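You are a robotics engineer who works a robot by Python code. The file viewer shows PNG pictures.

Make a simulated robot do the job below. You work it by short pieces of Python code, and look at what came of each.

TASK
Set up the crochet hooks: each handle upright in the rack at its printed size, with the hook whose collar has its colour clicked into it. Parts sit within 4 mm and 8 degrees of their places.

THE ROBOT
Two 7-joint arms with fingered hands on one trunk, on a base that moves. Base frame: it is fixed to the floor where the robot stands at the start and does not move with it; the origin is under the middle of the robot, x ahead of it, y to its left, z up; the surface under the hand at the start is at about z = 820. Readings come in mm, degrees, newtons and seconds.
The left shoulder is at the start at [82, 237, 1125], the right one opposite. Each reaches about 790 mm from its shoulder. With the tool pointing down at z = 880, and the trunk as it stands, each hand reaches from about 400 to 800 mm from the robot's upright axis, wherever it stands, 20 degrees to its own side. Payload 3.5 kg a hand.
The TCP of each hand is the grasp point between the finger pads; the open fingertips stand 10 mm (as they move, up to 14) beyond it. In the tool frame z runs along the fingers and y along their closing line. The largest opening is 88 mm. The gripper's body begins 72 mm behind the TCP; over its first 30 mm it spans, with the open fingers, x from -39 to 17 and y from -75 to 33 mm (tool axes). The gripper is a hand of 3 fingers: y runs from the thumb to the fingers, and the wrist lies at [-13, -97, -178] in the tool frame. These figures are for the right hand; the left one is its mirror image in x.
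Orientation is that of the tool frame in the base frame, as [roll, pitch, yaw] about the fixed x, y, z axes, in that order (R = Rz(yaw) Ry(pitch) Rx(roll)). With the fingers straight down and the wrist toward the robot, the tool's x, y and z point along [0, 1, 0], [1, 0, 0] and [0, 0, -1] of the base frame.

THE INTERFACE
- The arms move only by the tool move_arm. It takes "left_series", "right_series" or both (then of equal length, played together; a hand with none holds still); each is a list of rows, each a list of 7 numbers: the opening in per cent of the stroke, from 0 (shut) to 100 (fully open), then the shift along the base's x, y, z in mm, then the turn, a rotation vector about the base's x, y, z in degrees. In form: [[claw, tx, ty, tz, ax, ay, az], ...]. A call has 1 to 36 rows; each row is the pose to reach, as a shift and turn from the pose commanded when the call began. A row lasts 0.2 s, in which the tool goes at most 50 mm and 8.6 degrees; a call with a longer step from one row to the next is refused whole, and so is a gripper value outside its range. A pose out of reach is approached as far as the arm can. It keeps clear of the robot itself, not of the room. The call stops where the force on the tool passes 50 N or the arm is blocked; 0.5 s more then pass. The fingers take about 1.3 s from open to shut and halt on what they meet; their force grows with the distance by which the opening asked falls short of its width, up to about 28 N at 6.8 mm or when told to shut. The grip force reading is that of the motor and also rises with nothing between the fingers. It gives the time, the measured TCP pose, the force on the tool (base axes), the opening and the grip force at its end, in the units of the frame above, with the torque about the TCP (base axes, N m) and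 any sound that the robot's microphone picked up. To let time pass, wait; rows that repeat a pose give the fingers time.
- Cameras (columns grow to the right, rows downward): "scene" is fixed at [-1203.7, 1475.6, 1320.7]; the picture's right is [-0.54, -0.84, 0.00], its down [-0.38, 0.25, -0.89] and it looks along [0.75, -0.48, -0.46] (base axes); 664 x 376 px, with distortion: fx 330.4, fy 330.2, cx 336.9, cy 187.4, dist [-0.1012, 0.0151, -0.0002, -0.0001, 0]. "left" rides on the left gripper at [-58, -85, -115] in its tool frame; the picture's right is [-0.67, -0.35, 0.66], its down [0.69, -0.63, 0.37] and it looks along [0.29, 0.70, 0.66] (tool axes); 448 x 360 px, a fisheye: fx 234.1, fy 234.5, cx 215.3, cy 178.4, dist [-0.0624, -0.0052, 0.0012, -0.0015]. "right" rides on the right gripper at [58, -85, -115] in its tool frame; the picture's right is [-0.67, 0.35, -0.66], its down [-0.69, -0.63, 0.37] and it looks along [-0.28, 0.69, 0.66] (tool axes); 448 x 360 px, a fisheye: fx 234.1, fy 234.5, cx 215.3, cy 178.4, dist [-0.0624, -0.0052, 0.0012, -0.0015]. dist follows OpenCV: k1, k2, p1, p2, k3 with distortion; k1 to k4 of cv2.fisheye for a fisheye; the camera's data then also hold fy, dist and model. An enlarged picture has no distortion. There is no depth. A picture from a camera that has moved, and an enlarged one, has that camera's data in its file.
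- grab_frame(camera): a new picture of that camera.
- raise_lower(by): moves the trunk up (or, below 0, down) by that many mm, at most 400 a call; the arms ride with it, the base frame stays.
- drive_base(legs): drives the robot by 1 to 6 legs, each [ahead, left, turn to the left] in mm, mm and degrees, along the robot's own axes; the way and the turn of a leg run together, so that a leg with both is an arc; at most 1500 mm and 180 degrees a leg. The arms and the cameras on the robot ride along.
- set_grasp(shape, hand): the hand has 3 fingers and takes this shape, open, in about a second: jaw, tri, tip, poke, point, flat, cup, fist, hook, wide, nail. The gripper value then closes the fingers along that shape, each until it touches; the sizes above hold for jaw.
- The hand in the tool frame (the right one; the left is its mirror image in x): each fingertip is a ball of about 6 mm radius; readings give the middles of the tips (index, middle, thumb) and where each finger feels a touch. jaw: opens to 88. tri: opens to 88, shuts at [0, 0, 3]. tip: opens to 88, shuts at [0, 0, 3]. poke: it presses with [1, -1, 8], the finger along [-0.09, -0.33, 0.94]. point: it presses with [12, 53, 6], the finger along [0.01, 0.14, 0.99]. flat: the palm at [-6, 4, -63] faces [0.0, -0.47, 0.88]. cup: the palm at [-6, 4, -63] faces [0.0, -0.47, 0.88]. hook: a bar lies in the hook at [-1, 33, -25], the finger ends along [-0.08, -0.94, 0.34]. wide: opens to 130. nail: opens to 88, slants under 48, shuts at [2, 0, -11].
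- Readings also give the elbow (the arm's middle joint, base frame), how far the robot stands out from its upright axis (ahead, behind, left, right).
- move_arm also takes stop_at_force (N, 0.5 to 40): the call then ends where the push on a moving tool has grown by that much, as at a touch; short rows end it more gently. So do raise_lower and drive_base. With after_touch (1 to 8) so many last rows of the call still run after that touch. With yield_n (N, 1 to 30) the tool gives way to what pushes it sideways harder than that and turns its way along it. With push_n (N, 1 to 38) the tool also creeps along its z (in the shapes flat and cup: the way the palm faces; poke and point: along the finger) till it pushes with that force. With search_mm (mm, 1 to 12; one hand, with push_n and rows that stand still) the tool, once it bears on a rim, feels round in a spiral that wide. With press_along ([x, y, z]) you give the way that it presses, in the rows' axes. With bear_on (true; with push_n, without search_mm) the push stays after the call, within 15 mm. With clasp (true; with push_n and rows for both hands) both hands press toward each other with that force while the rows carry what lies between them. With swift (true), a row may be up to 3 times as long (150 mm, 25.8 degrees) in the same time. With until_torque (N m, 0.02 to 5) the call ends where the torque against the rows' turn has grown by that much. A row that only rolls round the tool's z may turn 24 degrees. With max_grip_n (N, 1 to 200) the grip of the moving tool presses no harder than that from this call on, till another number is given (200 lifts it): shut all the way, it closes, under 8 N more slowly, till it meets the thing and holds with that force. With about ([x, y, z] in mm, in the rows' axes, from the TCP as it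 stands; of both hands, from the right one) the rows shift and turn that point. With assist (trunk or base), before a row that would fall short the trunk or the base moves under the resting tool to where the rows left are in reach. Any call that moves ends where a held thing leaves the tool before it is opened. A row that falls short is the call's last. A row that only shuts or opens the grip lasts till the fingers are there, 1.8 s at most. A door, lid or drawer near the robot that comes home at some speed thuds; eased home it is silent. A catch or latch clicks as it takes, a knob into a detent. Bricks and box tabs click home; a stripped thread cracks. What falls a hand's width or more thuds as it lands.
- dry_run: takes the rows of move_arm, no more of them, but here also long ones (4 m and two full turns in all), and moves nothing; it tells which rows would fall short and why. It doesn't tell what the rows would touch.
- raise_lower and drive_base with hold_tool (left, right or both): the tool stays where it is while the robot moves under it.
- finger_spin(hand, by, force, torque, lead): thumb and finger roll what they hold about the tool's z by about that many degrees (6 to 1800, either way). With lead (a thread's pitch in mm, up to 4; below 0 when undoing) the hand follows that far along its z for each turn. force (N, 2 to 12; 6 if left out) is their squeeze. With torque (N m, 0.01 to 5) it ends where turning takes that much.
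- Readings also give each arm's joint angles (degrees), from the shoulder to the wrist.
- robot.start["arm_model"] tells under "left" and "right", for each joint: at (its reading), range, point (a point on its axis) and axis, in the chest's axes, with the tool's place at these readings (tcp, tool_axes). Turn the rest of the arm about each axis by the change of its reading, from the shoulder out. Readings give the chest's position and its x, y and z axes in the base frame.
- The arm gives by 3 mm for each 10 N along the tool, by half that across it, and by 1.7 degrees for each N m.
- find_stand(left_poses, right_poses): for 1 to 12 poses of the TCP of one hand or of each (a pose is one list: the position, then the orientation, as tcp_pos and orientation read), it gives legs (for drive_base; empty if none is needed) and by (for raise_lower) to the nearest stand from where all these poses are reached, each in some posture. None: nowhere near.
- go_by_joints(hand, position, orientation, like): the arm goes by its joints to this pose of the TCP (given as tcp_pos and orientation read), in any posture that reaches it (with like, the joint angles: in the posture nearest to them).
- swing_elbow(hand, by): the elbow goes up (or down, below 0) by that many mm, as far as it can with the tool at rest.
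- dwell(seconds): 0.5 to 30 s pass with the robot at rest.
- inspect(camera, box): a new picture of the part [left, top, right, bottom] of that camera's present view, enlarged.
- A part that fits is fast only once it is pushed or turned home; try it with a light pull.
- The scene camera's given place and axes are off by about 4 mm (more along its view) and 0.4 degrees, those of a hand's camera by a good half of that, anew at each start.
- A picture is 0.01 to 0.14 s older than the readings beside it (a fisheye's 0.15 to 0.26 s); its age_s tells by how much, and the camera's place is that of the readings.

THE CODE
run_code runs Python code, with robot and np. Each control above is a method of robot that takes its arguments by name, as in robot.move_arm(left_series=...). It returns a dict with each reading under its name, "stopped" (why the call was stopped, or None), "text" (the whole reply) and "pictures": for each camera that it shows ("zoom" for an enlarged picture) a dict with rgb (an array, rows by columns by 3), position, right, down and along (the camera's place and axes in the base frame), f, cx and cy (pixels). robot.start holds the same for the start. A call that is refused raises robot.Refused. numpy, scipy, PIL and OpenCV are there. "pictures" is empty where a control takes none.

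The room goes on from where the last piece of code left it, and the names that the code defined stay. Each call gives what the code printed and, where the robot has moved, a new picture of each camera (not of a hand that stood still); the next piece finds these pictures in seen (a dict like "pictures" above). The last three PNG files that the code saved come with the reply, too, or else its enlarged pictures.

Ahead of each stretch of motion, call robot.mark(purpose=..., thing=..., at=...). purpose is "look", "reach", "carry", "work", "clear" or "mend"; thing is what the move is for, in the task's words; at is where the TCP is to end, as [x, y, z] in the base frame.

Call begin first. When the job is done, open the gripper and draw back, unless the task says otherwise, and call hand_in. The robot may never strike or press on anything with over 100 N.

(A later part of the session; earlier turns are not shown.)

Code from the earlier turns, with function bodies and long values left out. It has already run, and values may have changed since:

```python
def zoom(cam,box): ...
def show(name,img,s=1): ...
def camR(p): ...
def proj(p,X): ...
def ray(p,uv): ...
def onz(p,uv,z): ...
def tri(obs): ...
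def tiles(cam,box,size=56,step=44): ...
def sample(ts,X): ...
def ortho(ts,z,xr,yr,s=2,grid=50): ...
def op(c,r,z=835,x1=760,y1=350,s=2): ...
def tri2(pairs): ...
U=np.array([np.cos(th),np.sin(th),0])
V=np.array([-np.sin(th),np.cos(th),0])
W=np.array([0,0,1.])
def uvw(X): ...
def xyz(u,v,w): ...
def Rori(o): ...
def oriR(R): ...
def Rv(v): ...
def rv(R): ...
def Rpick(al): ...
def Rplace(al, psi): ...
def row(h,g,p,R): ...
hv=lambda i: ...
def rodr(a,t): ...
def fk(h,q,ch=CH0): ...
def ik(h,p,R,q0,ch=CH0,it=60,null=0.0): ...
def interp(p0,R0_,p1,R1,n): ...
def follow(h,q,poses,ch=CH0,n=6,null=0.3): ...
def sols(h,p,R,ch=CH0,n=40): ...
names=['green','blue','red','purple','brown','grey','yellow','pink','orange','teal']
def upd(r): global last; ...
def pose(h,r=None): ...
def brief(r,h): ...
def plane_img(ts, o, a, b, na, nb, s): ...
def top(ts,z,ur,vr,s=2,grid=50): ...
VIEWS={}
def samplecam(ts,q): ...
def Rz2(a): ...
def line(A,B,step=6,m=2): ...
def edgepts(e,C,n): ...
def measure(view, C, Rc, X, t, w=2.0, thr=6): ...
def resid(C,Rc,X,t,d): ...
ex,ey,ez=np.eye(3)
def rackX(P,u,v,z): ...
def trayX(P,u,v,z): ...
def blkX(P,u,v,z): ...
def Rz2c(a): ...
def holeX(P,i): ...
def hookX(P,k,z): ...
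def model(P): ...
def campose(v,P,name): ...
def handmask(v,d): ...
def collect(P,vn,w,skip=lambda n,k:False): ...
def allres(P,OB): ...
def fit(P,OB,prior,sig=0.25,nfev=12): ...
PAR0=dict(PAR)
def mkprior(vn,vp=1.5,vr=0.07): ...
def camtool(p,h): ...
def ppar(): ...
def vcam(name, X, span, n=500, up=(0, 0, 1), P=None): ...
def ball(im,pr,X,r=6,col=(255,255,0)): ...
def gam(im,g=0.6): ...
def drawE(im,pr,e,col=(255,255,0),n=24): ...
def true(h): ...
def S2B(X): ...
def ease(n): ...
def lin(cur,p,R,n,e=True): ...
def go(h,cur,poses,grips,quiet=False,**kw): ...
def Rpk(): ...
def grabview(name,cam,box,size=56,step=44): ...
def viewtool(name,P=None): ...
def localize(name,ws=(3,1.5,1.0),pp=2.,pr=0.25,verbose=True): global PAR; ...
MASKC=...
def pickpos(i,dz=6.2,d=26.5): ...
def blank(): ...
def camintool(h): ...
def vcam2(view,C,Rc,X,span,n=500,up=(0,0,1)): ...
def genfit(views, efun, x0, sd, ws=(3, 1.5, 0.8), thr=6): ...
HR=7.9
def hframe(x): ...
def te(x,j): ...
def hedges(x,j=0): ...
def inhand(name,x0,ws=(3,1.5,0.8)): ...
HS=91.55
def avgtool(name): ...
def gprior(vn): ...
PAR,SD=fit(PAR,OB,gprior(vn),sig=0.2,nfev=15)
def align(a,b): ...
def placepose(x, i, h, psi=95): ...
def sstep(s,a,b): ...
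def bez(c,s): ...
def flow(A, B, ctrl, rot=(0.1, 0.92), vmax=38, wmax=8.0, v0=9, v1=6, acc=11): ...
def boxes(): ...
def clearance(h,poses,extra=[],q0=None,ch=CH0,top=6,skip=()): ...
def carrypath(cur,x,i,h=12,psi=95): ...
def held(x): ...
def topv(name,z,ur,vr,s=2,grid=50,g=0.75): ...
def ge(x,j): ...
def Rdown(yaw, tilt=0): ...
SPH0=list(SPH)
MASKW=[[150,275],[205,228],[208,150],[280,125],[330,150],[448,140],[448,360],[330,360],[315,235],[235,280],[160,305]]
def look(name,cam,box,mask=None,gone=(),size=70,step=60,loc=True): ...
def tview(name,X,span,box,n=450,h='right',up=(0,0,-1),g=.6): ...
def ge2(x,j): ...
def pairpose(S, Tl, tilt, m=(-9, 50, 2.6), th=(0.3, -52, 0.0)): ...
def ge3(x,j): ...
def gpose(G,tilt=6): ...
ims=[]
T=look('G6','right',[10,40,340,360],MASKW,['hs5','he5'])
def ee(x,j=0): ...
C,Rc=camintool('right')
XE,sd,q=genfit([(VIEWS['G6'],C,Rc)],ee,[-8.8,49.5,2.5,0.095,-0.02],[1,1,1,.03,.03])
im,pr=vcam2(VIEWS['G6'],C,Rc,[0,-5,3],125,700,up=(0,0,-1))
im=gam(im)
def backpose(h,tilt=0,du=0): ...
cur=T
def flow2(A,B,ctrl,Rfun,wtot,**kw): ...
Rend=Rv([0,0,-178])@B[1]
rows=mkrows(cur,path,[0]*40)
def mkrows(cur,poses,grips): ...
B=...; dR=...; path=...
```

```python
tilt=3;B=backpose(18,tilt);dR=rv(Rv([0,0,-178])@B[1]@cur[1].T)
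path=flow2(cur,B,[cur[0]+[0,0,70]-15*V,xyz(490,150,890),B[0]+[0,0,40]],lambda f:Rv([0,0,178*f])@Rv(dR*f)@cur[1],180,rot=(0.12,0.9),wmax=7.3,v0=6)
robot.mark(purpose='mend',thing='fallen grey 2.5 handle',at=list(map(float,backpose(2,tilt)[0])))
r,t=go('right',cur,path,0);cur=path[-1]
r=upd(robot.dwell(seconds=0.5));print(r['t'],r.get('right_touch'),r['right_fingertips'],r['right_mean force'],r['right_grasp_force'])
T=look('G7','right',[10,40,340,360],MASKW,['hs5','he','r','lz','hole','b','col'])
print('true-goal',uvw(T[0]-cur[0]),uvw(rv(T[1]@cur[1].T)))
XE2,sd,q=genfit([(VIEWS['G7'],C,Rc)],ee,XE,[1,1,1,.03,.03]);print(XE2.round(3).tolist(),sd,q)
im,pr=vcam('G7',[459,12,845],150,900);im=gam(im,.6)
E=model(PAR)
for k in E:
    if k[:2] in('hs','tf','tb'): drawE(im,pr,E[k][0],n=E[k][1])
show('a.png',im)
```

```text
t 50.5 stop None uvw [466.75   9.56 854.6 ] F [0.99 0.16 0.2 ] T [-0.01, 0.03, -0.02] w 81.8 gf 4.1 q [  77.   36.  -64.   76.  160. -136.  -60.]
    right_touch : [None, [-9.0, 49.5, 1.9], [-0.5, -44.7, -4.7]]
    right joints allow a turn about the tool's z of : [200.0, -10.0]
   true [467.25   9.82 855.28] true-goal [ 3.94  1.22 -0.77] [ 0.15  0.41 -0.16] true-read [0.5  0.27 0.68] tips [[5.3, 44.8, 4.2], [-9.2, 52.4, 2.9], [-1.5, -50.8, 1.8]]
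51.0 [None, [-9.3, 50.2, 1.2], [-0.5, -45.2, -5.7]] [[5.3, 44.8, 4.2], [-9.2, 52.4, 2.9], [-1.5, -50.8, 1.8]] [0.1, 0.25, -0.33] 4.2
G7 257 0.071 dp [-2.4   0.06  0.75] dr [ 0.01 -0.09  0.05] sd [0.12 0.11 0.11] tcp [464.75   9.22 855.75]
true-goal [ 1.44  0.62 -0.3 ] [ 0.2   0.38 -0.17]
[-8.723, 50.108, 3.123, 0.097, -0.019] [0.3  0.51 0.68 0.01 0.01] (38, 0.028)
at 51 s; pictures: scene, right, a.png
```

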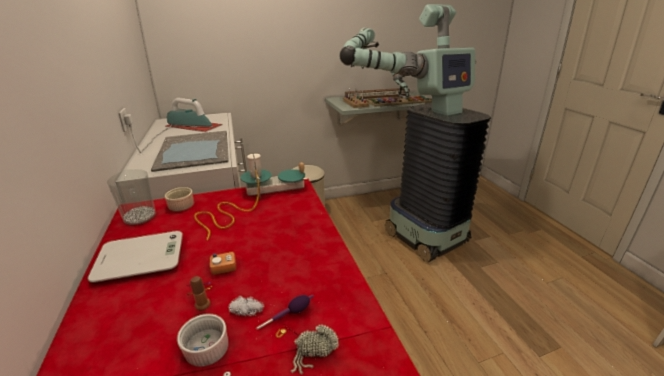

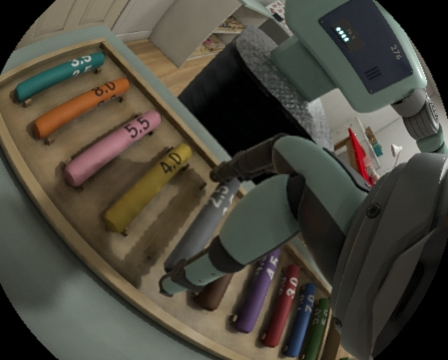

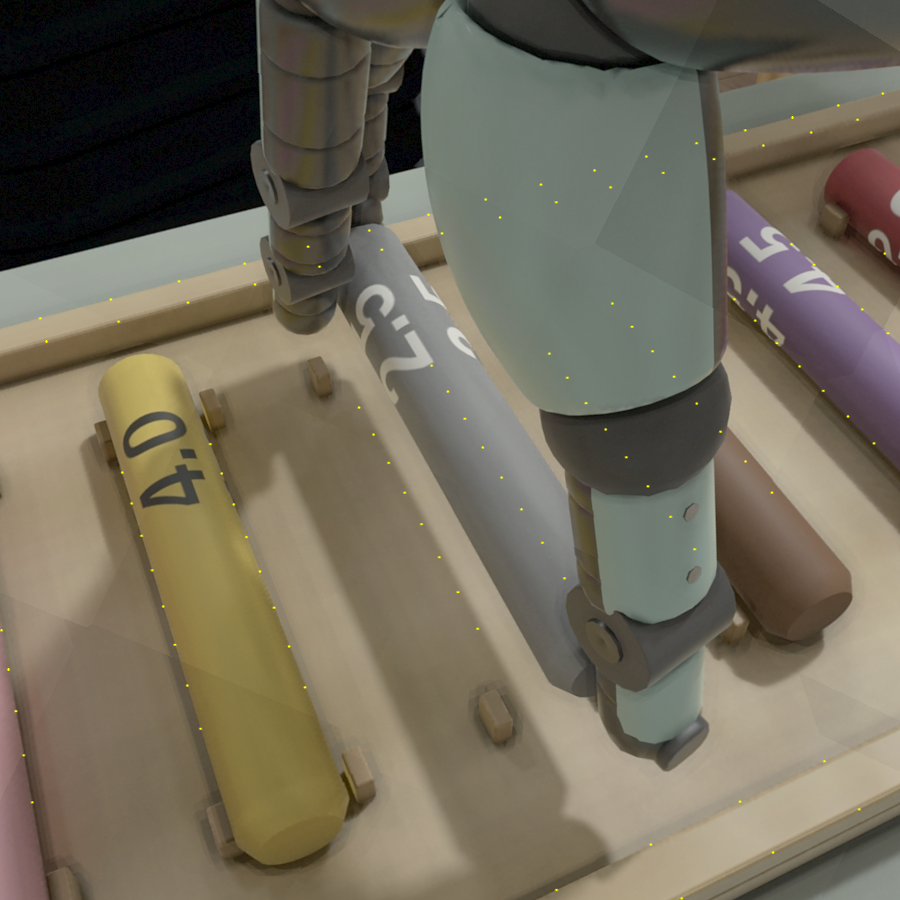

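```python
XE=XE2;B=backpose(1.5,3);B=(B[0]-1.0*V,B[1]);cur=T
p1=(B[0]+[0,0,8],B[1])
r,t=go('right',cur,lin(cur,*p1,2)+lin(p1,*B,3,False),0,stop_at_force=2.5)
T=look('G8','right',[10,40,340,360],MASKW,['hs5','he','r','lz','hole','b','col'])
A=XE[:3];d=np.array([XE[3],-1,XE[4]]);d/=np.linalg.norm(d);print(uvw(T[0]+T[1]@A),uvw(T[0]+T[1]@(A+94*d)),PAR['hz'])
im,pr=vcam('G8',[459,12,840],150,900);im=gam(im,.6);show('a.png',im)
```

```text
t 52.5 stop None uvw [463.89   7.87 840.6 ] F [-0.16 -0.56  0.5 ] T [-0.02, 0.06, 0.04] w 81.8 gf 3.7 q [  76.   35.  -64.   76.  158. -136.  -61.]
    right_touch : [[2.6, 43.3, 8.2], [-9.3, 49.8, 0.6], [0.0, -44.6, -5.0]]
    right joints allow a turn about the tool's z of : [200.0, -150.0]
   true [463.53   8.7  839.15] true-goal [-0.04  1.1  -0.78] [-0.05  0.13  0.3 ] true-read [-0.36  0.82 -1.45] tips [[5.2, 44.1, 3.9], [-9.2, 52.4, 2.9], [-1.5, -50.8, 1.8]]
G8 236 0.075 dp [-1.9  -0.71  1.8 ] dr [-0.04 -0.1  -0.02] sd [0.12 0.11 0.12] tcp [462.28   7.11 841.49]
[411.46  10.1  839.15] [505.45  11.43 839.14] 836.08502013803
at 52 s; pictures: scene, right, a.png
```

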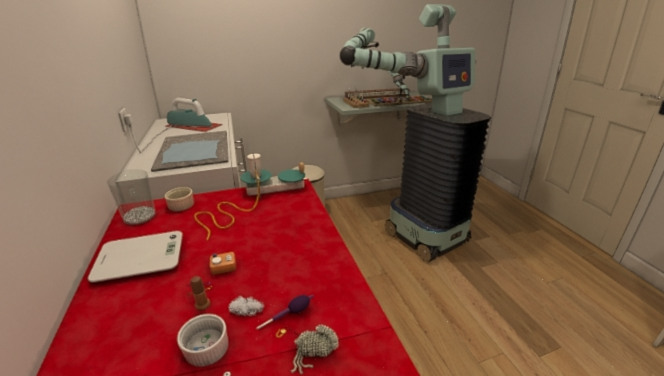

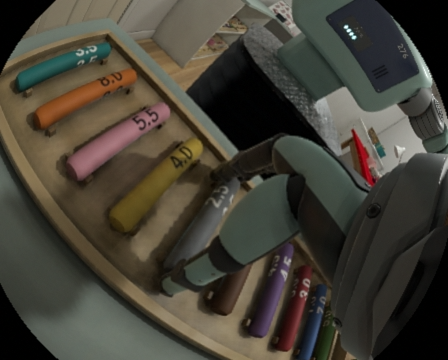

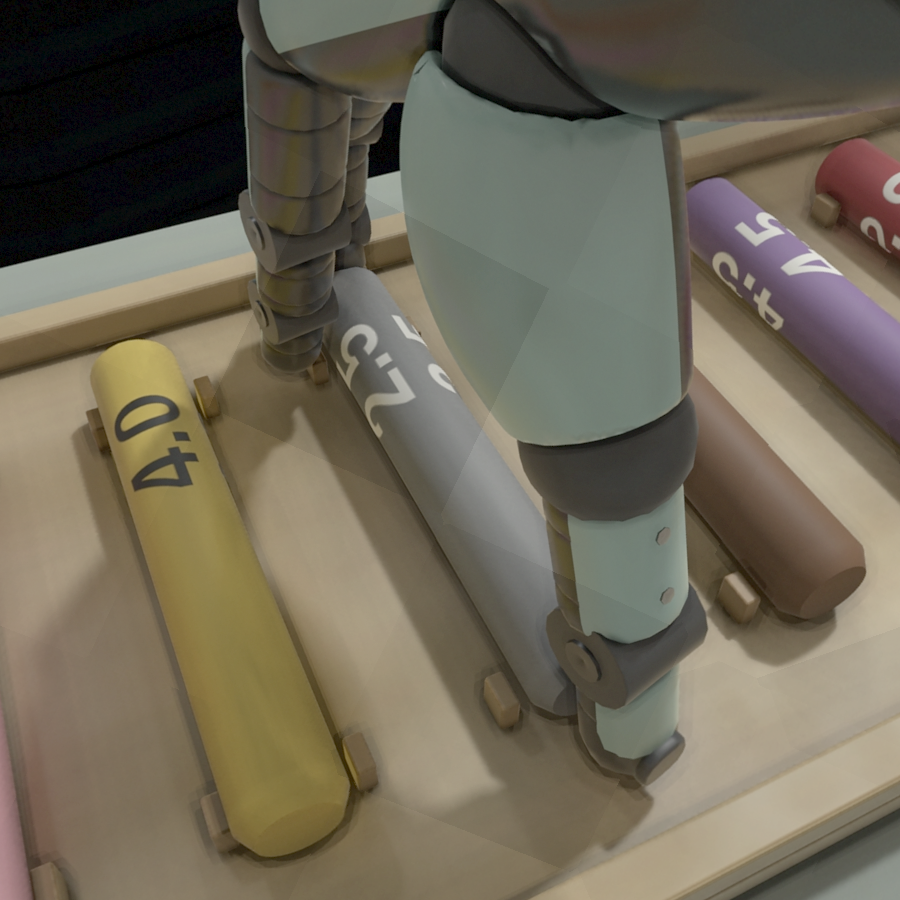

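```python
AL=86
cur=T
Bp=(pickpos(5,52),Rpk())
path=[cur,cur]+flow(cur,Bp,[cur[0]+[0,0,55],Bp[0]+[0,0,8]],rot=(0.12,1.0),v1=8)
print(len(path),[uvw(p).round().tolist() for p,R in path]);print(robot.dry_run(right_series=mkrows(cur,path,[78]*40))['text'])
r,t=go('right',cur,path,[78]*6+[70]*30);cur=path[-1]
r=upd(robot.set_grasp(shape='jaw',hand='right'))
MASKO=[[153,275],[205,228],[208,165],[280,128],[330,150],[448,140],[448,360],[330,360],[315,235],[235,275],[165,298]]
T=look('R6','right',[10,40,340,360],MASKO,['hs5','he5'])
print('true-goal',uvw(T[0]-cur[0]),uvw(rv(T[1]@cur[1].T)))
im,pr=vcam('R6',[459,12,836],170,900);im=gam(im,.6)
E=model(PAR)
for k in E:
    if k[:2] in('hs','he','tf','tb'): drawE(im,pr,E[k][0],n=E[k][1])
show('a.png',im)
```

```text
16 [[462.0, 7.0, 841.0], [462.0, 7.0, 841.0], [462.0, 7.0, 851.0], [460.0, 8.0, 867.0], [458.0, 8.0, 875.0], [456.0, 8.0, 880.0], [454.0, 9.0, 884.0], [452.0, 9.0, 887.0], [450.0, 10.0, 889.0], [448.0, 10.0, 890.0], [446.0, 11.0, 891.0], [445.0, 11.0, 892.0], [443.0, 11.0, 892.0], [441.0, 12.0, 891.0], [440.0, 12.0, 890.0], [439.0, 12.0, 888.0]]
every row is in reach
right fingertips at the last pose, as now bent (base frame): [[435.0, -56.0, 881.0], [451.0, -52.0, 883.0], [418.0, -149.0, 885.0]]
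t 57.4 stop None uvw [441.48  13.26 886.7 ] F [-0.17  0.26 -0.6 ] T [0.01, -0.01, 0.0] w 91.5 gf 0.1 q [ 58.  60. -49. 123.  96. -70.  12.]
    right joints allow a turn about the tool's z of : [90.0, -250.0]
   true [441.22  11.8  886.61] true-goal [ 1.95 -0.27 -1.47] [ 0.05  0.07 -0.18] true-read [-0.26 -1.46 -0.09] tips [[4.4, 50.7, 1.1], [-8.7, 50.8, 3.0], [0.4, -52.2, 0.5]]
R6 423 0.1 dp [-0.72 -0.22  0.76] dr [ 0.01 -0.01 -0.03] sd [0.09 0.07 0.13] tcp [440.28  12.   887.16]
true-goal [ 1.01 -0.07 -0.93] [ 0.07  0.09 -0.16]
at 58 s; pictures: scene, right, a.png
```

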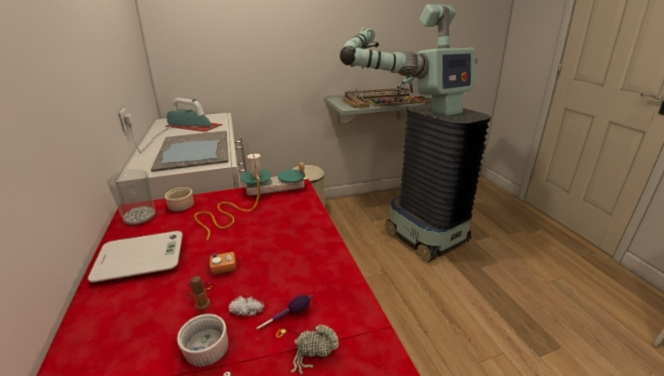

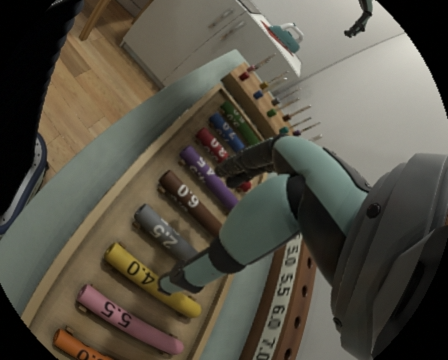

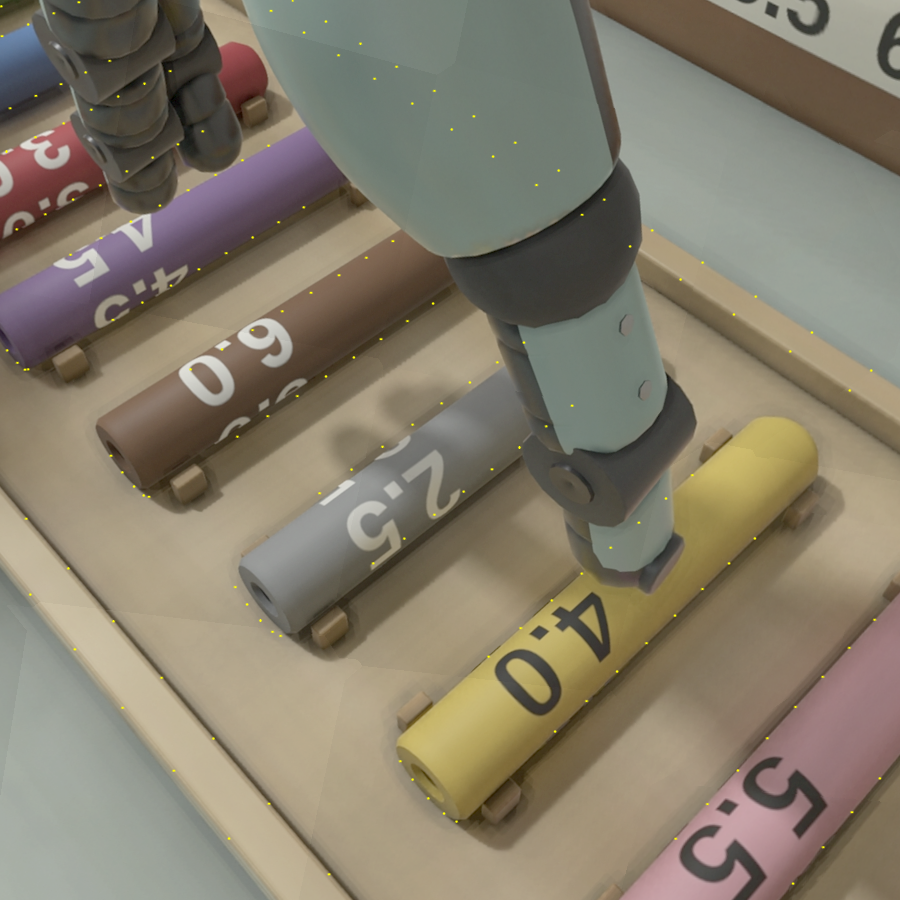

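```python
def lying(name,i,u0=None):
    def ef(x,j):
        A=np.array([x[0],x[1],PAR['hz']]);d=np.array([1,x[2],0]);d/=np.linalg.norm(d);a=np.cross(W,d)
        return [(('l',A+2*d,A+34*d,HR),14),(('l',A+2*d,A+34*d,-HR),14),(('c',A,a,W,HR-.1,0,360),24),(('c',A,a,W,3.8,0,360),12)]
    A=trayX(PAR,PAR['hu0'],PAR['hv%d'%i],0);x0=[A[0] if u0 is None else u0,A[1],np.tan(np.radians(PAR['tyaw']))]
    x,sd,q=genfit([(VIEWS[name],)+campose(VIEWS[name],PAR,name)],ef,x0,[2,2,0.01],ws=(2.5,1.2,.7));print('lying',names[i],x.round(3).tolist(),'shift',x-np.array(x0),q);return x
def graspat(x,z=839.9,d=26.0):
    R=Rv([0,0,np.degrees(np.arctan(x[2]))])@Rpick(AL);return xyz(x[0]+d,x[1]+d*x[2],z),R
x=lying('R6',5,415);B=graspat(x)
cur=T;p1=(B[0]+[0,0,21],B[1])
robot.mark(purpose='reach',thing='grey 2.5 handle',at=list(map(float,B[0])))
r,t=go('right',cur,lin(cur,*p1,5,False)+lin(p1,*B,4),32);cur=B
r,t=go('right',cur,[cur],0,max_grip_n=6)
r=upd(robot.dwell(seconds=0.5));print(r['t'],r.get('right_touch'),r['right_fingertips'],r['right_mean force'],r['right_grasp_force'])
T=look('R7','right',[40,40,320,360],MASKC,['hs5','he5']);print('true-goal',uvw(T[0]-cur[0]),uvw(rv(T[1]@cur[1].T)))
XH,im=inhand('R7',[26.2,0,1.8,0,0.07,3.82]);show('a.png',im)
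```

```text
lying grey [413.931, 10.529, 0.004] shift [-1.07 -1.29 -0.01] (62, 0.12)
t 60.6 stop None uvw [440.17   9.2  839.5 ] F [-0.27  0.65  0.  ] T [0.02, 0.0, 0.0] w 28.1 gf 0.0 q [ 51.  57. -50. 121.  89. -68.   7.]
    right joints allow a turn about the tool's z of : [120.0, -250.0]
   true [439.93   9.41 837.36] true-goal [-0.   -1.21 -2.54] [-0.02  0.13  0.09] true-read [-0.24  0.21 -2.14] tips [[5.2, 20.1, 3.7], [-8.3, 19.8, 3.0], [-0.4, -20.7, 2.8]]
t 61.3 stop None uvw [439.33  10.84 838.4 ] F [0.54 1.49 1.3 ] T [0.01, -0.03, 0.0] w 13.6 gf 0.1 q [ 51.  57. -50. 121.  89. -68.   8.]
    left_mean force : [0.13, 0.33, -0.05]
    right_mean force : [-0.1, -0.01, 1.19]
    right_touch : [[8.2, 12.6, 10.4], [-9.3, 7.7, 2.6], [0.4, -9.2, 3.0]]
    right joints allow a turn about the tool's z of : [120.0, -250.0]
   true [439.36  10.43 838.62] true-goal [-0.58 -0.19 -1.28] [0.12 0.07 0.23] true-read [ 0.03 -0.41  0.22] tips [[5.2, 13.1, 4.1], [-9.1, 11.8, 2.9], [-0.3, -14.5, 3.1]]
61.8 [[5.5, 8.3, 4.5], [-9.2, 6.1, 2.6], [0.1, -8.7, 3.9]] [[5.0, 11.6, 3.0], [-9.4, 10.5, 3.4], [0.9, -13.4, 2.8]] [0.61, 0.82, 1.89] 5.7
R7 343 0.057 dp [0.17 0.74 1.77] dr [ 0.04 -0.01 -0.07] sd [0.07 0.07 0.13] tcp [439.54  11.35 840.28]
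true-goal [-0.39  0.73  0.38] [0.14 0.08 0.19]
inhand [25.544, -1.226, 3.34, -0.0, 0.053, 3.788] [0.12 0.32 0.43 0.   0.   0.07] (80, 0.102) tail [-68.32  -1.26   8.34] at x=-2 [-2.   -1.23  4.81]
at 62 s; pictures: scene, right, a.png
```

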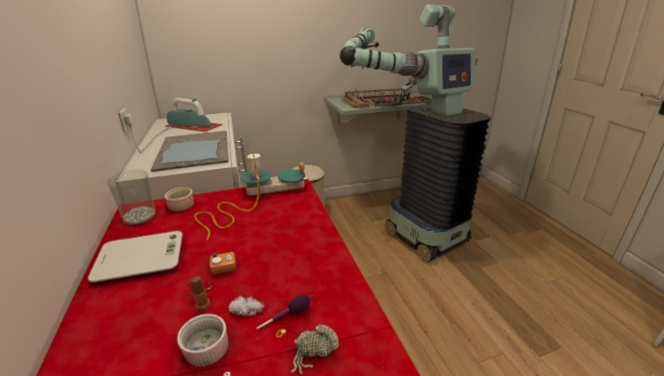

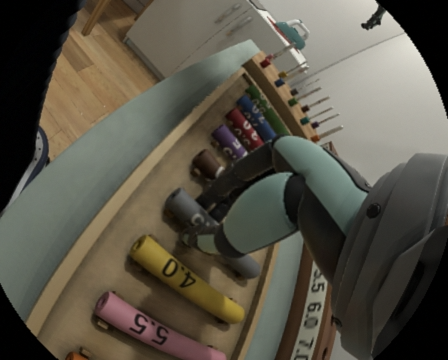

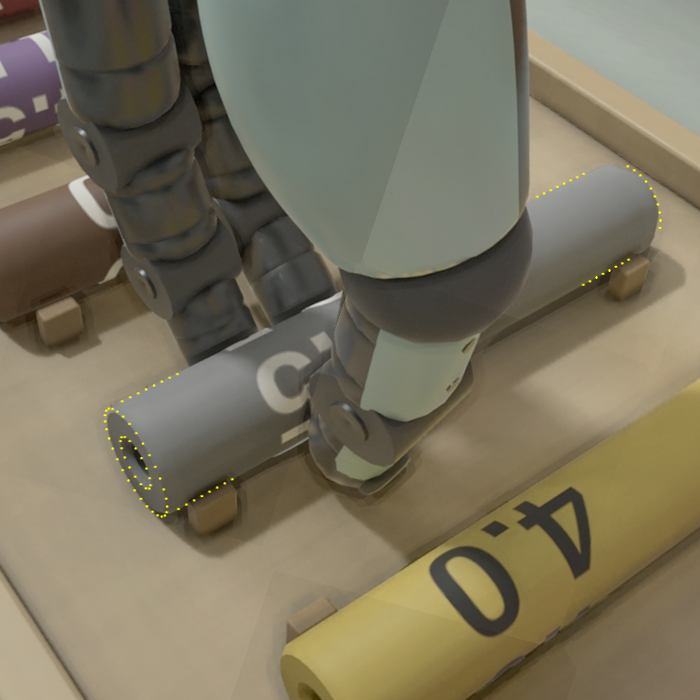

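```python
robot.mark(purpose='carry',thing='grey 2.5 handle',at=list(map(float,placepose(XH,0,-38)[0])))
B=(cur[0]+[0,0,8],cur[1])
r,t=go('right',cur,lin(cur,*B,2),0);cur=B
ims=[]
for k in range(2):
    r=upd(robot.dwell(seconds=0.5 if k==0 else 2));print(r['t'],r.get('right_touch'),r['right_fingertips'],r['right_mean force'],r['right_grasp_force'])
    grabview('tmp','right',[140,160,270,300],70,60);XH,im=inhand('tmp',XH);ims.append(im)
show('a.png',np.hstack(ims))
```

```text
t 63.2 stop None uvw [440.45  10.51 846.4 ] F [ 0.2  -0.36 -0.5 ] T [-0.01, 0.02, 0.0] w 11.0 gf 6.0 q [ 52.  58. -49. 121.  90. -68.   8.]
    right_touch : [[5.1, 7.0, 2.9], [-9.4, 7.3, 3.1], [0.6, -8.9, 2.5]]
    right joints allow a turn about the tool's z of : [90.0, -250.0]
   true [440.41  12.4  845.37] true-goal [ 0.48  1.77 -2.53] [0.16 0.08 0.13] true-read [-0.04  1.88 -1.03] tips [[4.4, 10.8, 2.2], [-9.7, 11.2, 3.7], [0.9, -13.4, 2.8]]
63.7 [[4.2, 6.6, 3.3], [-8.9, 7.2, 2.4], [0.2, -9.3, 4.2]] [[4.4, 10.8, 2.2], [-9.7, 11.2, 3.7], [0.9, -13.4, 2.8]] [-0.1, 0.23, -0.29] 6.1
inhand [25.247, 0.033, 2.824, -0.031, 0.052, 3.793] [0.12 0.36 0.45 0.   0.   0.07] (81, 0.071) tail [-68.58  -2.86   7.69] at x=-2 [-2.   -0.81  4.24]
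65.7 [[5.3, 7.2, 3.3], [-9.6, 7.0, 3.3], [0.1, -9.4, 2.1]] [[4.9, 11.3, 3.0], [-9.7, 11.2, 3.7], [0.1, -12.6, 2.1]] [0.03, 0.0, -0.13] 5.6
inhand [25.243, -1.076, 1.502, -0.02, 0.053, 3.795] [0.11 0.3  0.4  0.   0.   0.07] (84, 0.081) tail [-68.6   -2.96   6.52] at x=-2 [-2.   -1.62  2.96]
at 66 s; pictures: scene, right, a.png
```

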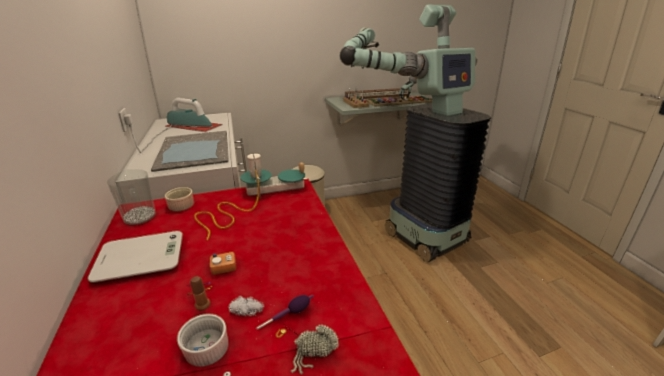

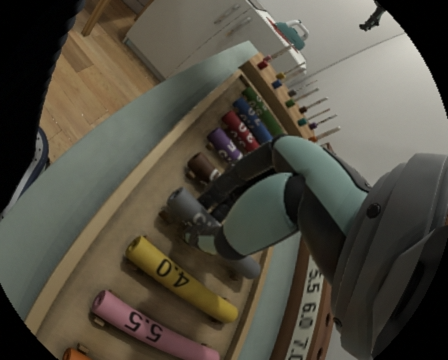

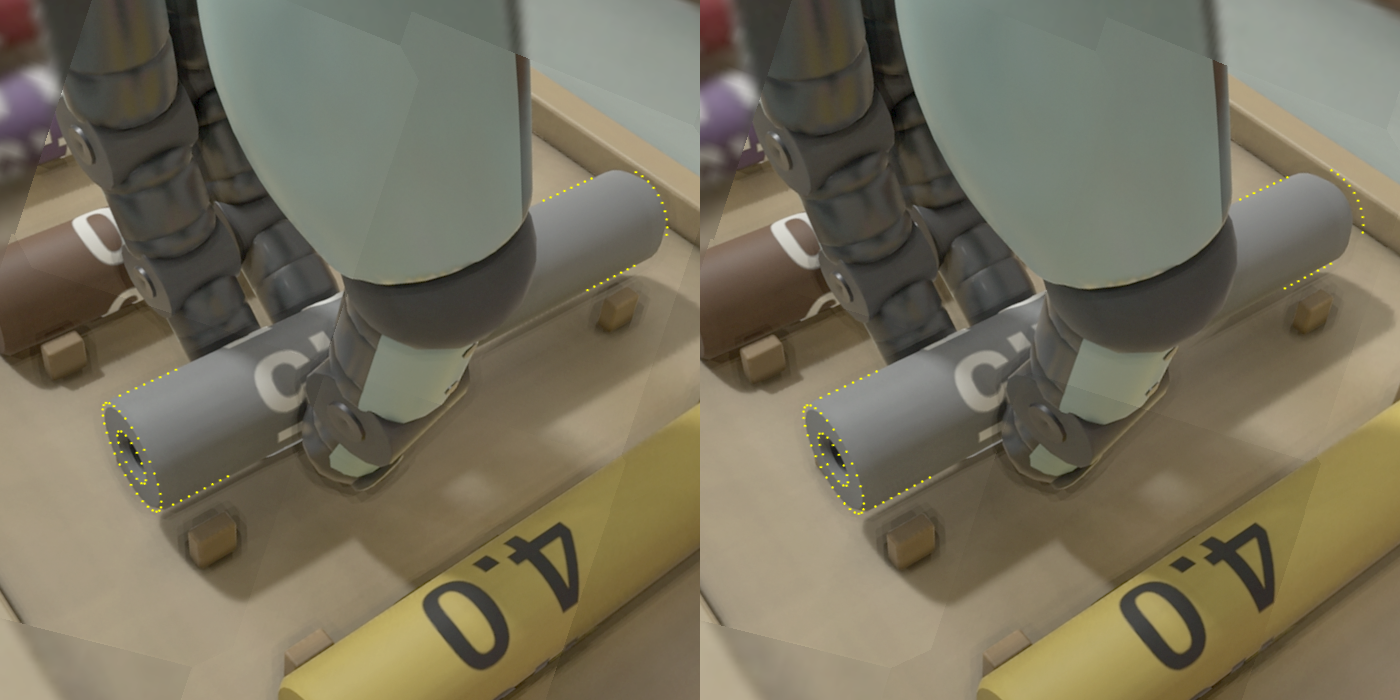

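```python
XH=np.array([25.3,-0.4,2.8,-0.01,0.06,3.8]);SPH=list(SPH0)
cur=(cur[0],cur[1])
path=carrypath(cur,XH,0,psi=93)
clearance('right',path[2:],held(XH),top=8)
d=robot.dry_run(right_series=mkrows(cur,path+[placepose(XH,0,-40,93)],[0]*40));print(d['text'])
if d['text'].startswith('every'):
    r,t=go('right',cur,path,0);cur=path[-1]
    r=upd(robot.dwell(seconds=0.5));print(r.get('right_touch'),r['right_fingertips'],r['right_mean force'],r['right_elbow'])
    T=look('P0','right',[10,100,340,360],MASKC,['hs5','he5']);print('true-goal',uvw(T[0]-cur[0]),uvw(rv(T[1]@cur[1].T)))
    XH,im=inhand('P0',XH)
    im2,pr=vcam('P0',holeX(PAR,0)+[0,-20,25],220,700);im2=gam(im2);E=model(PAR)
    for k in E:
        if k[:2] in('ho','lz','rb','rf','rL','bb','bs','co'): drawE(im2,pr,E[k][0],n=E[k][1])
    show('a.png',np.hstack([im,im2]))
```

```text
17 rows; margin 23 err 0.0; [('x0', 'rack', 10, 16), ('s4', 'wall', 32, 16), ('x0', 'tray', 33, 0), ('x0', 'hook_orange', 35, 13), ('s6', 'hook_orange', 38, 16), ('s9', 'rack', 39, 16), ('s2', 'tray', 39, 0), ('s1', 'tray', 41, 0)]
every row is in reach
right fingertips at the last pose, as now bent (base frame): [[709.0, 153.0, 901.0], [709.0, 152.0, 886.0], [685.0, 156.0, 895.0]]
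t 70.0 stop None uvw [637.  325.7 945.9] F [ 0.44 -0.5   0.1 ] T [0.0, -0.01, 0.02] w 12.1 gf 6.7 q [ 69.   3. -37.  45.  64.  -2.  63.]
    right_touch : [[4.7, 6.8, 2.8], [-10.0, 6.6, 3.2], [-0.6, -9.6, 0.9]]
    right joints allow a turn about the tool's z of : [0.0, 0.0]
   true [636.6  325.97 946.14] true-goal [ 0.47  2.79 -2.98] [0.11 0.03 0.16] true-read [-0.4   0.27  0.24] tips [[4.9, 11.3, 3.0], [-9.7, 11.2, 3.7], [-1.7, -13.5, 1.3]]
[[5.5, 6.5, 3.5], [-10.7, 6.9, 2.5], [-0.8, -9.1, 2.0]] [[4.9, 11.3, 3.0], [-9.7, 11.2, 3.7], [-1.7, -13.5, 1.3]] [-0.05, 0.35, 0.03] [337.1, -175.6, 971.8]
P0 61 0.089 dp [-2.35 -2.65  0.25] dr [-0.07  0.2   0.15] sd [0.57 0.46 0.55] tcp [634.67 322.83 945.67]
true-goal [-1.46 -0.36 -3.46] [-0.1   0.2   0.29]
inhand [24.784, -0.389, 2.206, -0.003, 0.076, 3.768] [0.11 0.27 0.38 0.   0.   0.07] (86, 0.065) tail [-68.94  -0.63   9.33] at x=-2 [-2.   -0.46  4.24]
at 70 s; pictures: scene, right, a.png
```

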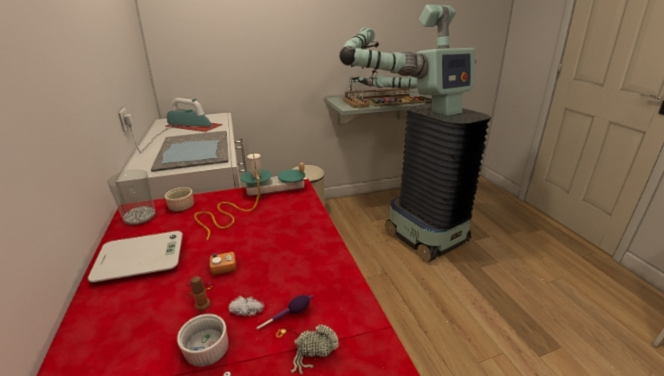

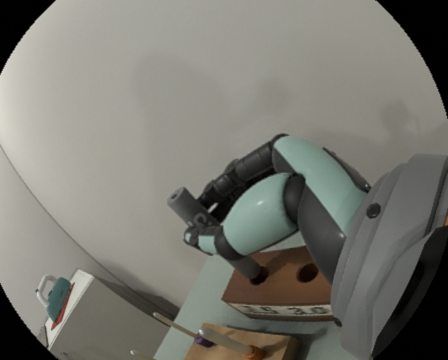

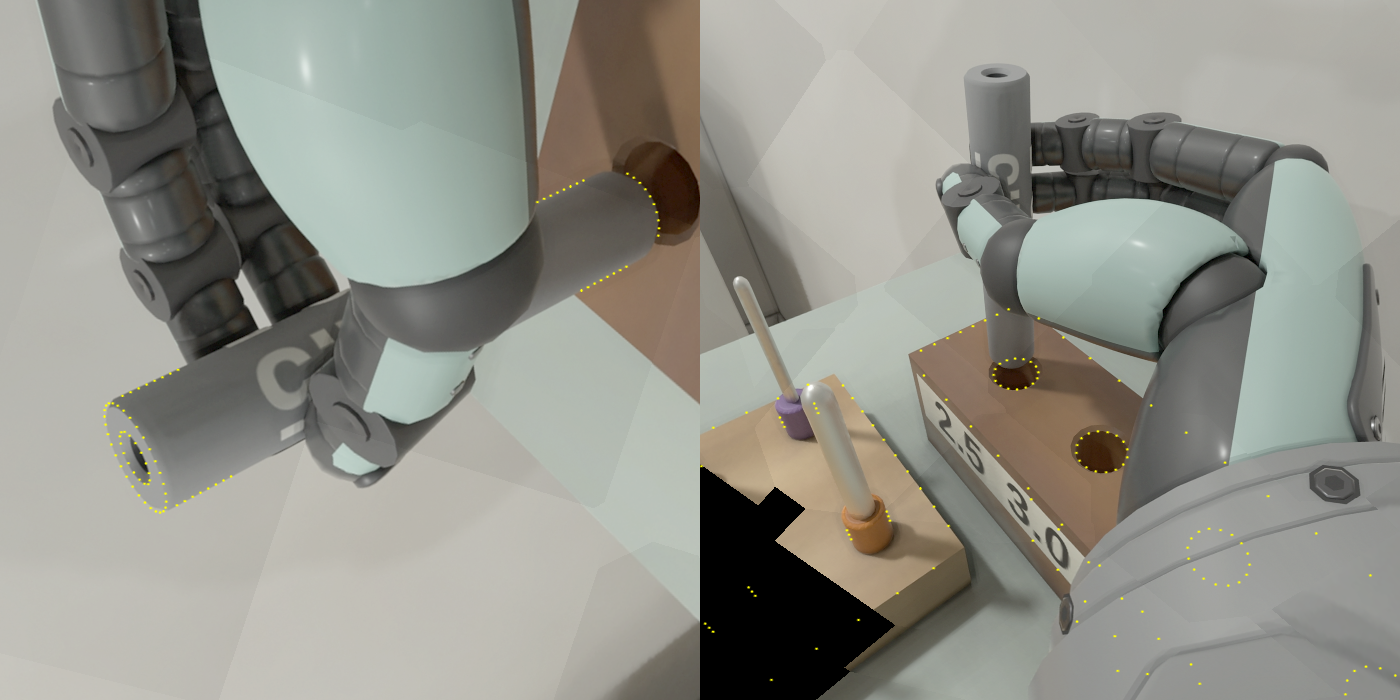

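```python
model0=model
PAR.update(hd=1.5,hro=9.7);PAR0.update(hd=1.5,hro=9.7)
def model(P):
    E=model0(P);r=lambda*a:rackX(P,*a);L,D,z=P['rhl'],P['rhd'],P['rz']
    for i in range(10):
        E['hole%d'%i]=(('c',holeX(P,i)-[0,0,P['hd']],ex,ey,P['hr'],-70,100),10)
        E['holeo%d'%i]=(('c',holeX(P,i),ex,ey,P['hro'],0,360),20)
    E['rfront']=(E['rfront'][0],70);E['rback']=(E['rback'][0],70)
    for k in('lz0','lz1'): E[k]=(('l',r(-D,-L+12,P[k]),r(-D,L-12,P[k]),0),70)
    E['rbot']=(E['rbot'][0],50)
    return E
PAR['rz']=868.9
TL=look('L3','left',[250,20,448,280],None,['hs5','he5'],56,48,loc=False)
vn=['R0','R1','L0','R3','R6','D0','G0','G5','L1','P0']
def gprior(vn):
    p=mkprior(vn,1.0,0.12);p['rightpy']=(-2.8,0.3);p['rightpz']=(-1.0,0.3);p['rightpx']=(-1.2,1.0);return p
for n in('R6','D0','G0','G5','L1','P0'): VIEWS[n]['gone']=['hs','he','t']
for w in(1.3,0.8):
    OB=collect(PAR,vn,w);PAR,SD=fit(PAR,OB,gprior(vn),sig=w/6,nfev=8)
print({n:(len(r),float(np.median(np.abs(r)).round(3))) for n,r in allres(PAR,OB).items()})
print(', '.join('%s=%.2f(%.2f)'%(k,PAR[k],SD[k]) for k in SD if k in PAR0 or k[:4] in('righ','left') or k[:2]=='P0'))
TL=localize('L3')
ims=[]
for n in('P0','L3'):
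    im,pr=vcam(n,holeX(PAR,0)+[0,0,12],60,650);im=gam(im);E=model(PAR)
    for k in('hole0','holeo0','rback','rfront'): drawE(im,pr,E[k][0],n=E[k][1])
    ims.append(im)
show('a.png',np.hstack(ims))
im,pr=vcam('L3',holeX(PAR,1)+[-30,-20,60],330,1000);show('b.png',gam(im,.8))
```

```text
{'R0': (1068, 0.055), 'R1': (616, 0.051), 'L0': (898, 0.094), 'R3': (601, 0.056), 'R6': (343, 0.046), 'D0': (251, 0.037), 'G0': (201, 0.04), 'G5': (226, 0.03), 'L1': (640, 0.114), 'P0': (112, 0.066)}
ru=637.28(0.53), rv=122.39(0.46), ryaw=0.15(0.07), rz=869.38(0.47), rhl=239.21(0.44), rhd=25.96(0.05), pitch=45.87(0.08), hr=8.30(0.03), lz1=863.24(0.47), lz0=839.06(0.50), sz=819.63(0.52), tu=460.33(0.44), tv=33.24(0.41), tyaw=0.45(0.07), thl=223.98(0.41), thw=74.41(0.14), tz=835.12(0.50), tt=7.58(0.04), hz=835.29(0.50), hrad=7.94(0.02), hu0=-47.05(0.10), hu1=47.50(5.00), bu=485.95(0.49), bv=347.25(0.64), byaw=0.12(0.07), bhl=104.76(0.19), bhw=51.89(0.10), bz=843.32(0.49), cr=6.37(0.02), cz=858.00(5.00), bpu=41.88(0.08), bpv=59.86(0.12), hv0=189.37(0.35), hv1=145.48(0.28), hv2=103.47(0.20), hv3=63.55(0.14), hv4=19.75(0.09), hv5=-20.21(0.08), hv6=-63.99(0.13), hv7=-103.94(0.20), hv8=-147.64(0.28), hv9=-189.42(0.35), hd=1.53(0.03), hro=9.72(0.02), rightpx=-1.26(0.46), rightrx=-0.06(0.05), rightpy=-2.69(0.27), rightry=0.04(0.05), rightpz=-1.25(0.27), rightrz=-0.11(0.07), leftpx=0.75(0.83), leftrx=0.07(0.09), leftpy=0.61(0.78), leftry=0.16(0.08), leftpz=-1.09(0.79), leftrz=0.20(0.10), P0px=-0.68(0.53), P0rx=0.01(0.09), P0py=-1.76(0.54), P0ry=0.02(0.09), P0pz=-0.30(0.58), P0rz=0.09(0.08)
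L3 619 0.103 dp [-0.52 -0.34 -0.2 ] dr [-0.02 -0.   -0.05] sd [0.25 0.12 0.18] tcp [ 386.65  376.91 1070.4 ]
at 70 s; pictures: a.png, b.png
```

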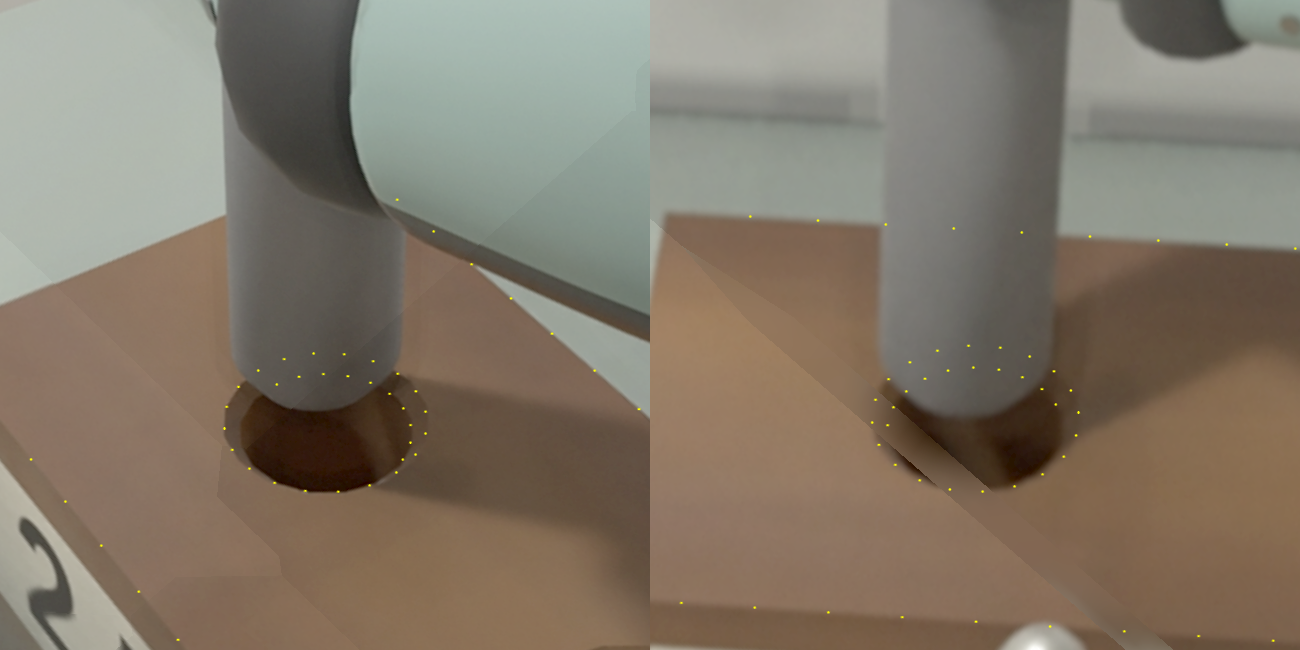

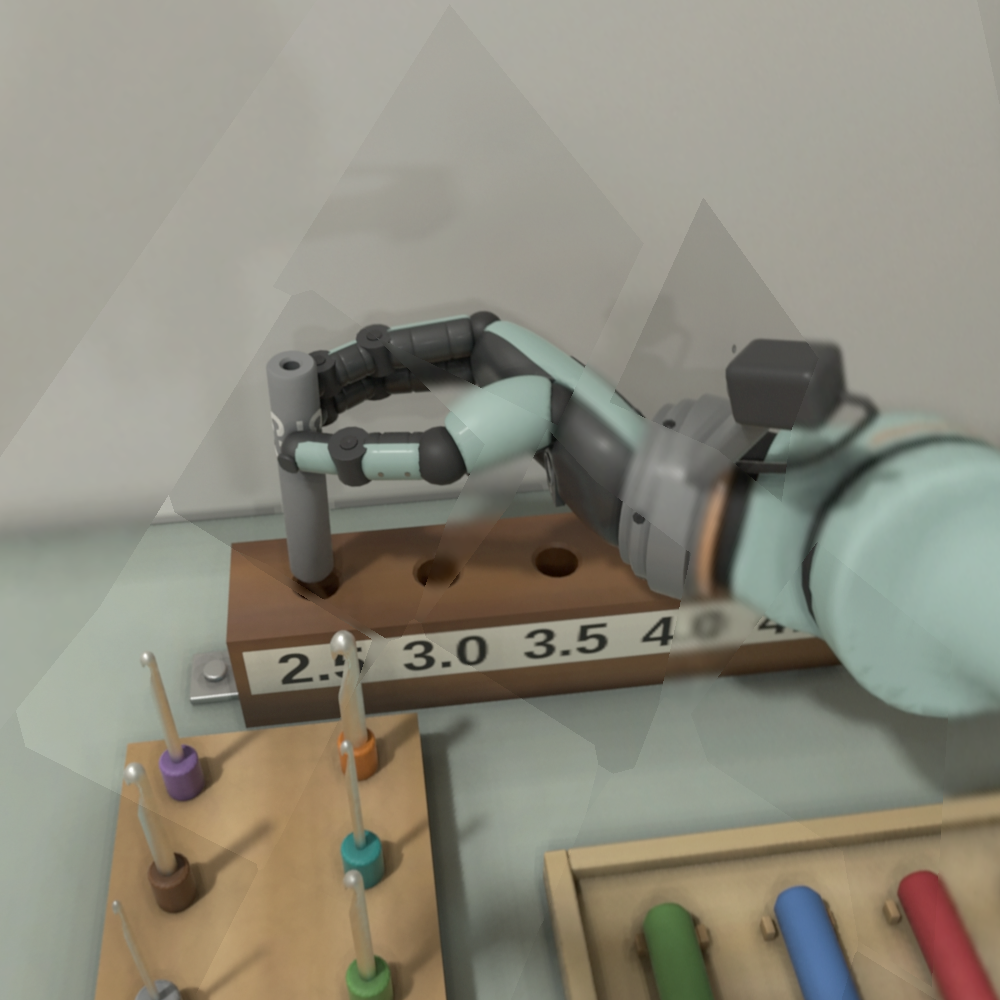

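```python
HR=7.95;HS=91.9;HL=94.4
VIEWS['R7']['gone']=['hs5','he5'];T7=localize('R7');ZG=uvw(T7[0])[2]-0.3;print('grasp z',ZG,ZG-PAR['hz'])
def upedges(x,C,segs,tail=True):
    o=np.array(x[:3]);d=np.array([x[3],x[4],-1]);d/=np.linalg.norm(d);a=np.cross(ey,d);a/=np.linalg.norm(a);b=np.cross(d,a);E=[]
    for s0,s1 in segs:
        for s in(1,-1): E.append((('l',o+s0*d,o+s1*d,s*HR),8))
    E+=[(('c',o,a,b,HR-.1,0,360),24),(('c',o,a,b,3.8,0,360),12)]
    if tail:
        c=C-o;c-=d*(c@d);c/=np.linalg.norm(c);E.append((('c',o+HS*d,c,np.cross(d,c),HR,-50,50),8))
    return E
def standing(vs,x0,segs={'right':[(1.5,11),(76,88)],'left':[(1.5,14),(45,88)]},tail=('right',),ws=(2,1.2,.7),sd=[2,2,2,.03,.03]):
    views=[(VIEWS[n],)+campose(VIEWS[n],PAR,n) for n in vs]
    ef=lambda x,j:upedges(x,views[j][1],segs[views[j][0]['cam']],views[j][0]['cam'] in tail)
    x,s_,q=genfit(views,ef,x0,sd,ws);ims=[]
    for j,n in enumerate(vs):
        im,pr=vcam(n,np.array(x[:3])-[0,0,45],115,600);im=gam(im,.7)
        for e,k in ef(x,j): drawE(im,pr,e,n=k)
        ims.append(im)
    return x,s_,q,np.hstack(ims)
def hand2world(T,XH):
    o,d,a,b=hframe(XH);O=uvw(T[0]+T[1]@o);D=uvw(T[1]@d);return np.r_[O,D[:2]/-D[2]]
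T=viewtool('P0');XH,im=inhand('P0',XH);x0=hand2world(T,XH);print('right only',x0,'tail',x0[:2]+HL*x0[3:]-holeX(PAR,0)[:2])
XS,sd,q,im=standing(['P0','L3'],x0);print(XS.round(3).tolist(),sd,q,'tail',XS[:2]+HL*XS[3:]-holeX(PAR,0)[:2],XS[2]-HL-PAR['rz']);show('a.png',im)
```

```text
R7 401 0.064 dp [0.81 1.2  1.04] dr [ 0.07 -0.03 -0.05] sd [0.06 0.07 0.11] tcp [440.04  12.04 839.62]
grasp z 839.3170503285787 4.024668342517316
inhand [24.547, -0.121, 2.483, -0.005, 0.075, 3.749] [0.11 0.27 0.37 0.   0.   0.07] (86, 0.068) tail [-69.59  -0.57   9.55] at x=-2 [-2.   -0.25  4.47]
right only [635.78 328.08 969.95   0.     0.02] tail [-0.61  0.76]
[634.886, 326.707, 970.215, 0.015, 0.033] [0.05 0.04 0.04 0.   0.  ] (141, 0.09) tail [-0.46  1.01] 6.438653885338795
at 70 s; pictures: a.png
```

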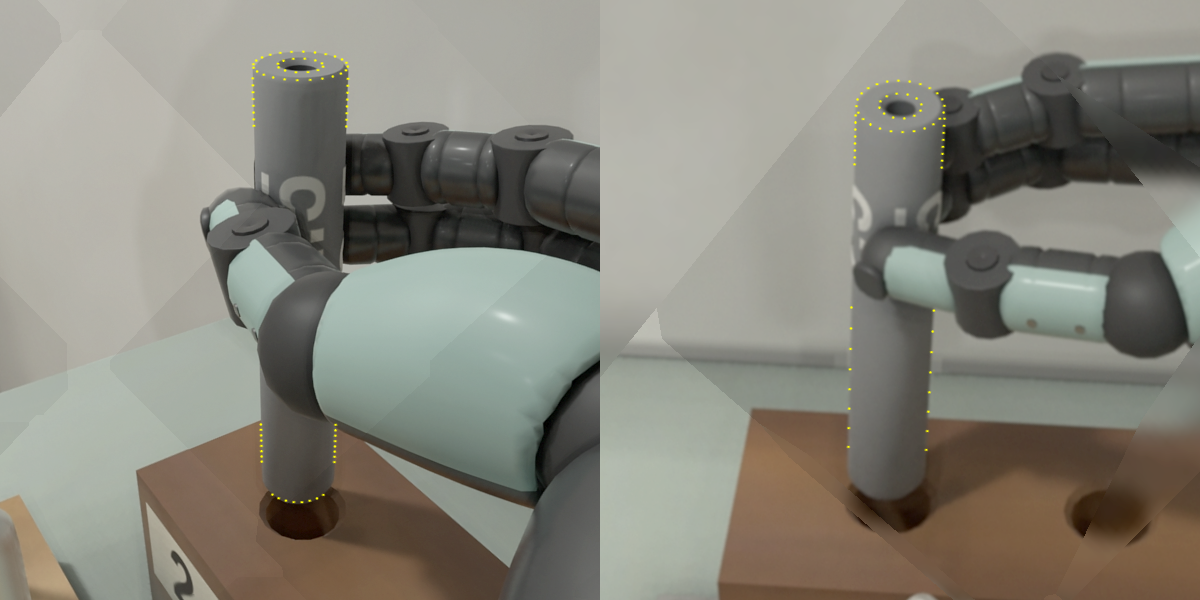

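```python
def insertpath(T,XS,i,depth=35):
    # XS: top centre and slopes of the held handle in the shelf frame
    d=np.array([XS[3],XS[4],-1]);d/=np.linalg.norm(d);tail=S2B(XS[:3]+HL*d);A=align(S2B(d),-W)
    R=A@T[1];off=A@(T[0]-tail);H=S2B(holeX(PAR,i));h0=tail[2]-H[2]
    hs=[h for h in(max(2.0,h0-4),-1.5,-5.5,-10.5) if h<h0]+list(np.linspace(-10.5,-depth,6)[1:])
    return [(H+[0,0,h]+off,R) for h in hs]
XS2=0.65*XS+0.35*x0
cur=T;path=insertpath(T,XS2,0);print([uvw(p).round(1).tolist() for p,R in path])
r,t=go('right',cur,path,0,stop_at_force=4.5)
print(r['right_elbow'])
look('L4','left',[290,40,448,200],None,['hs5','he5'],56,48,loc=False)
for a in 'xyz':
    for k in 'pr': PAR['L4'+k+a]=PAR['L3'+k+a]
im,pr=vcam('L4',holeX(PAR,1)+[-30,-20,30],300,1000);show('b.png',gam(im,.8))
```

```text
[[637.6, 325.1, 941.7], [637.6, 325.1, 937.8], [637.6, 325.1, 933.8], [637.6, 325.1, 928.8], [637.6, 325.1, 923.9], [637.6, 325.1, 919.0], [637.6, 325.1, 914.1], [637.6, 325.1, 909.2], [637.6, 325.1, 904.3]]
t 72.9 stop None uvw [639.7  327.24 905.2 ] F [ 0.25 -0.55 -0.3 ] T [-0.02, 0.0, -0.01] w 11.7 gf 5.7 q [ 76.   5. -65.  33.  65.  14.  80.]
    right_touch : [[4.7, 7.5, 3.4], [-8.9, 6.9, 3.3], [-0.2, -8.9, 2.1]]
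    right joints allow a turn about the tool's z of : [0.0, -10.0]
   true [639.53 327.12 906.07] true-goal [1.9  2.   1.75] [ 0.09 -0.06 -0.02] true-read [-0.16 -0.12  0.87] tips [[4.7, 10.2, 3.9], [-8.9, 10.7, 4.4], [-0.2, -13.5, 2.3]]
[347.8, -169.2, 1000.0]
at 73 s; pictures: scene, right, b.png
```

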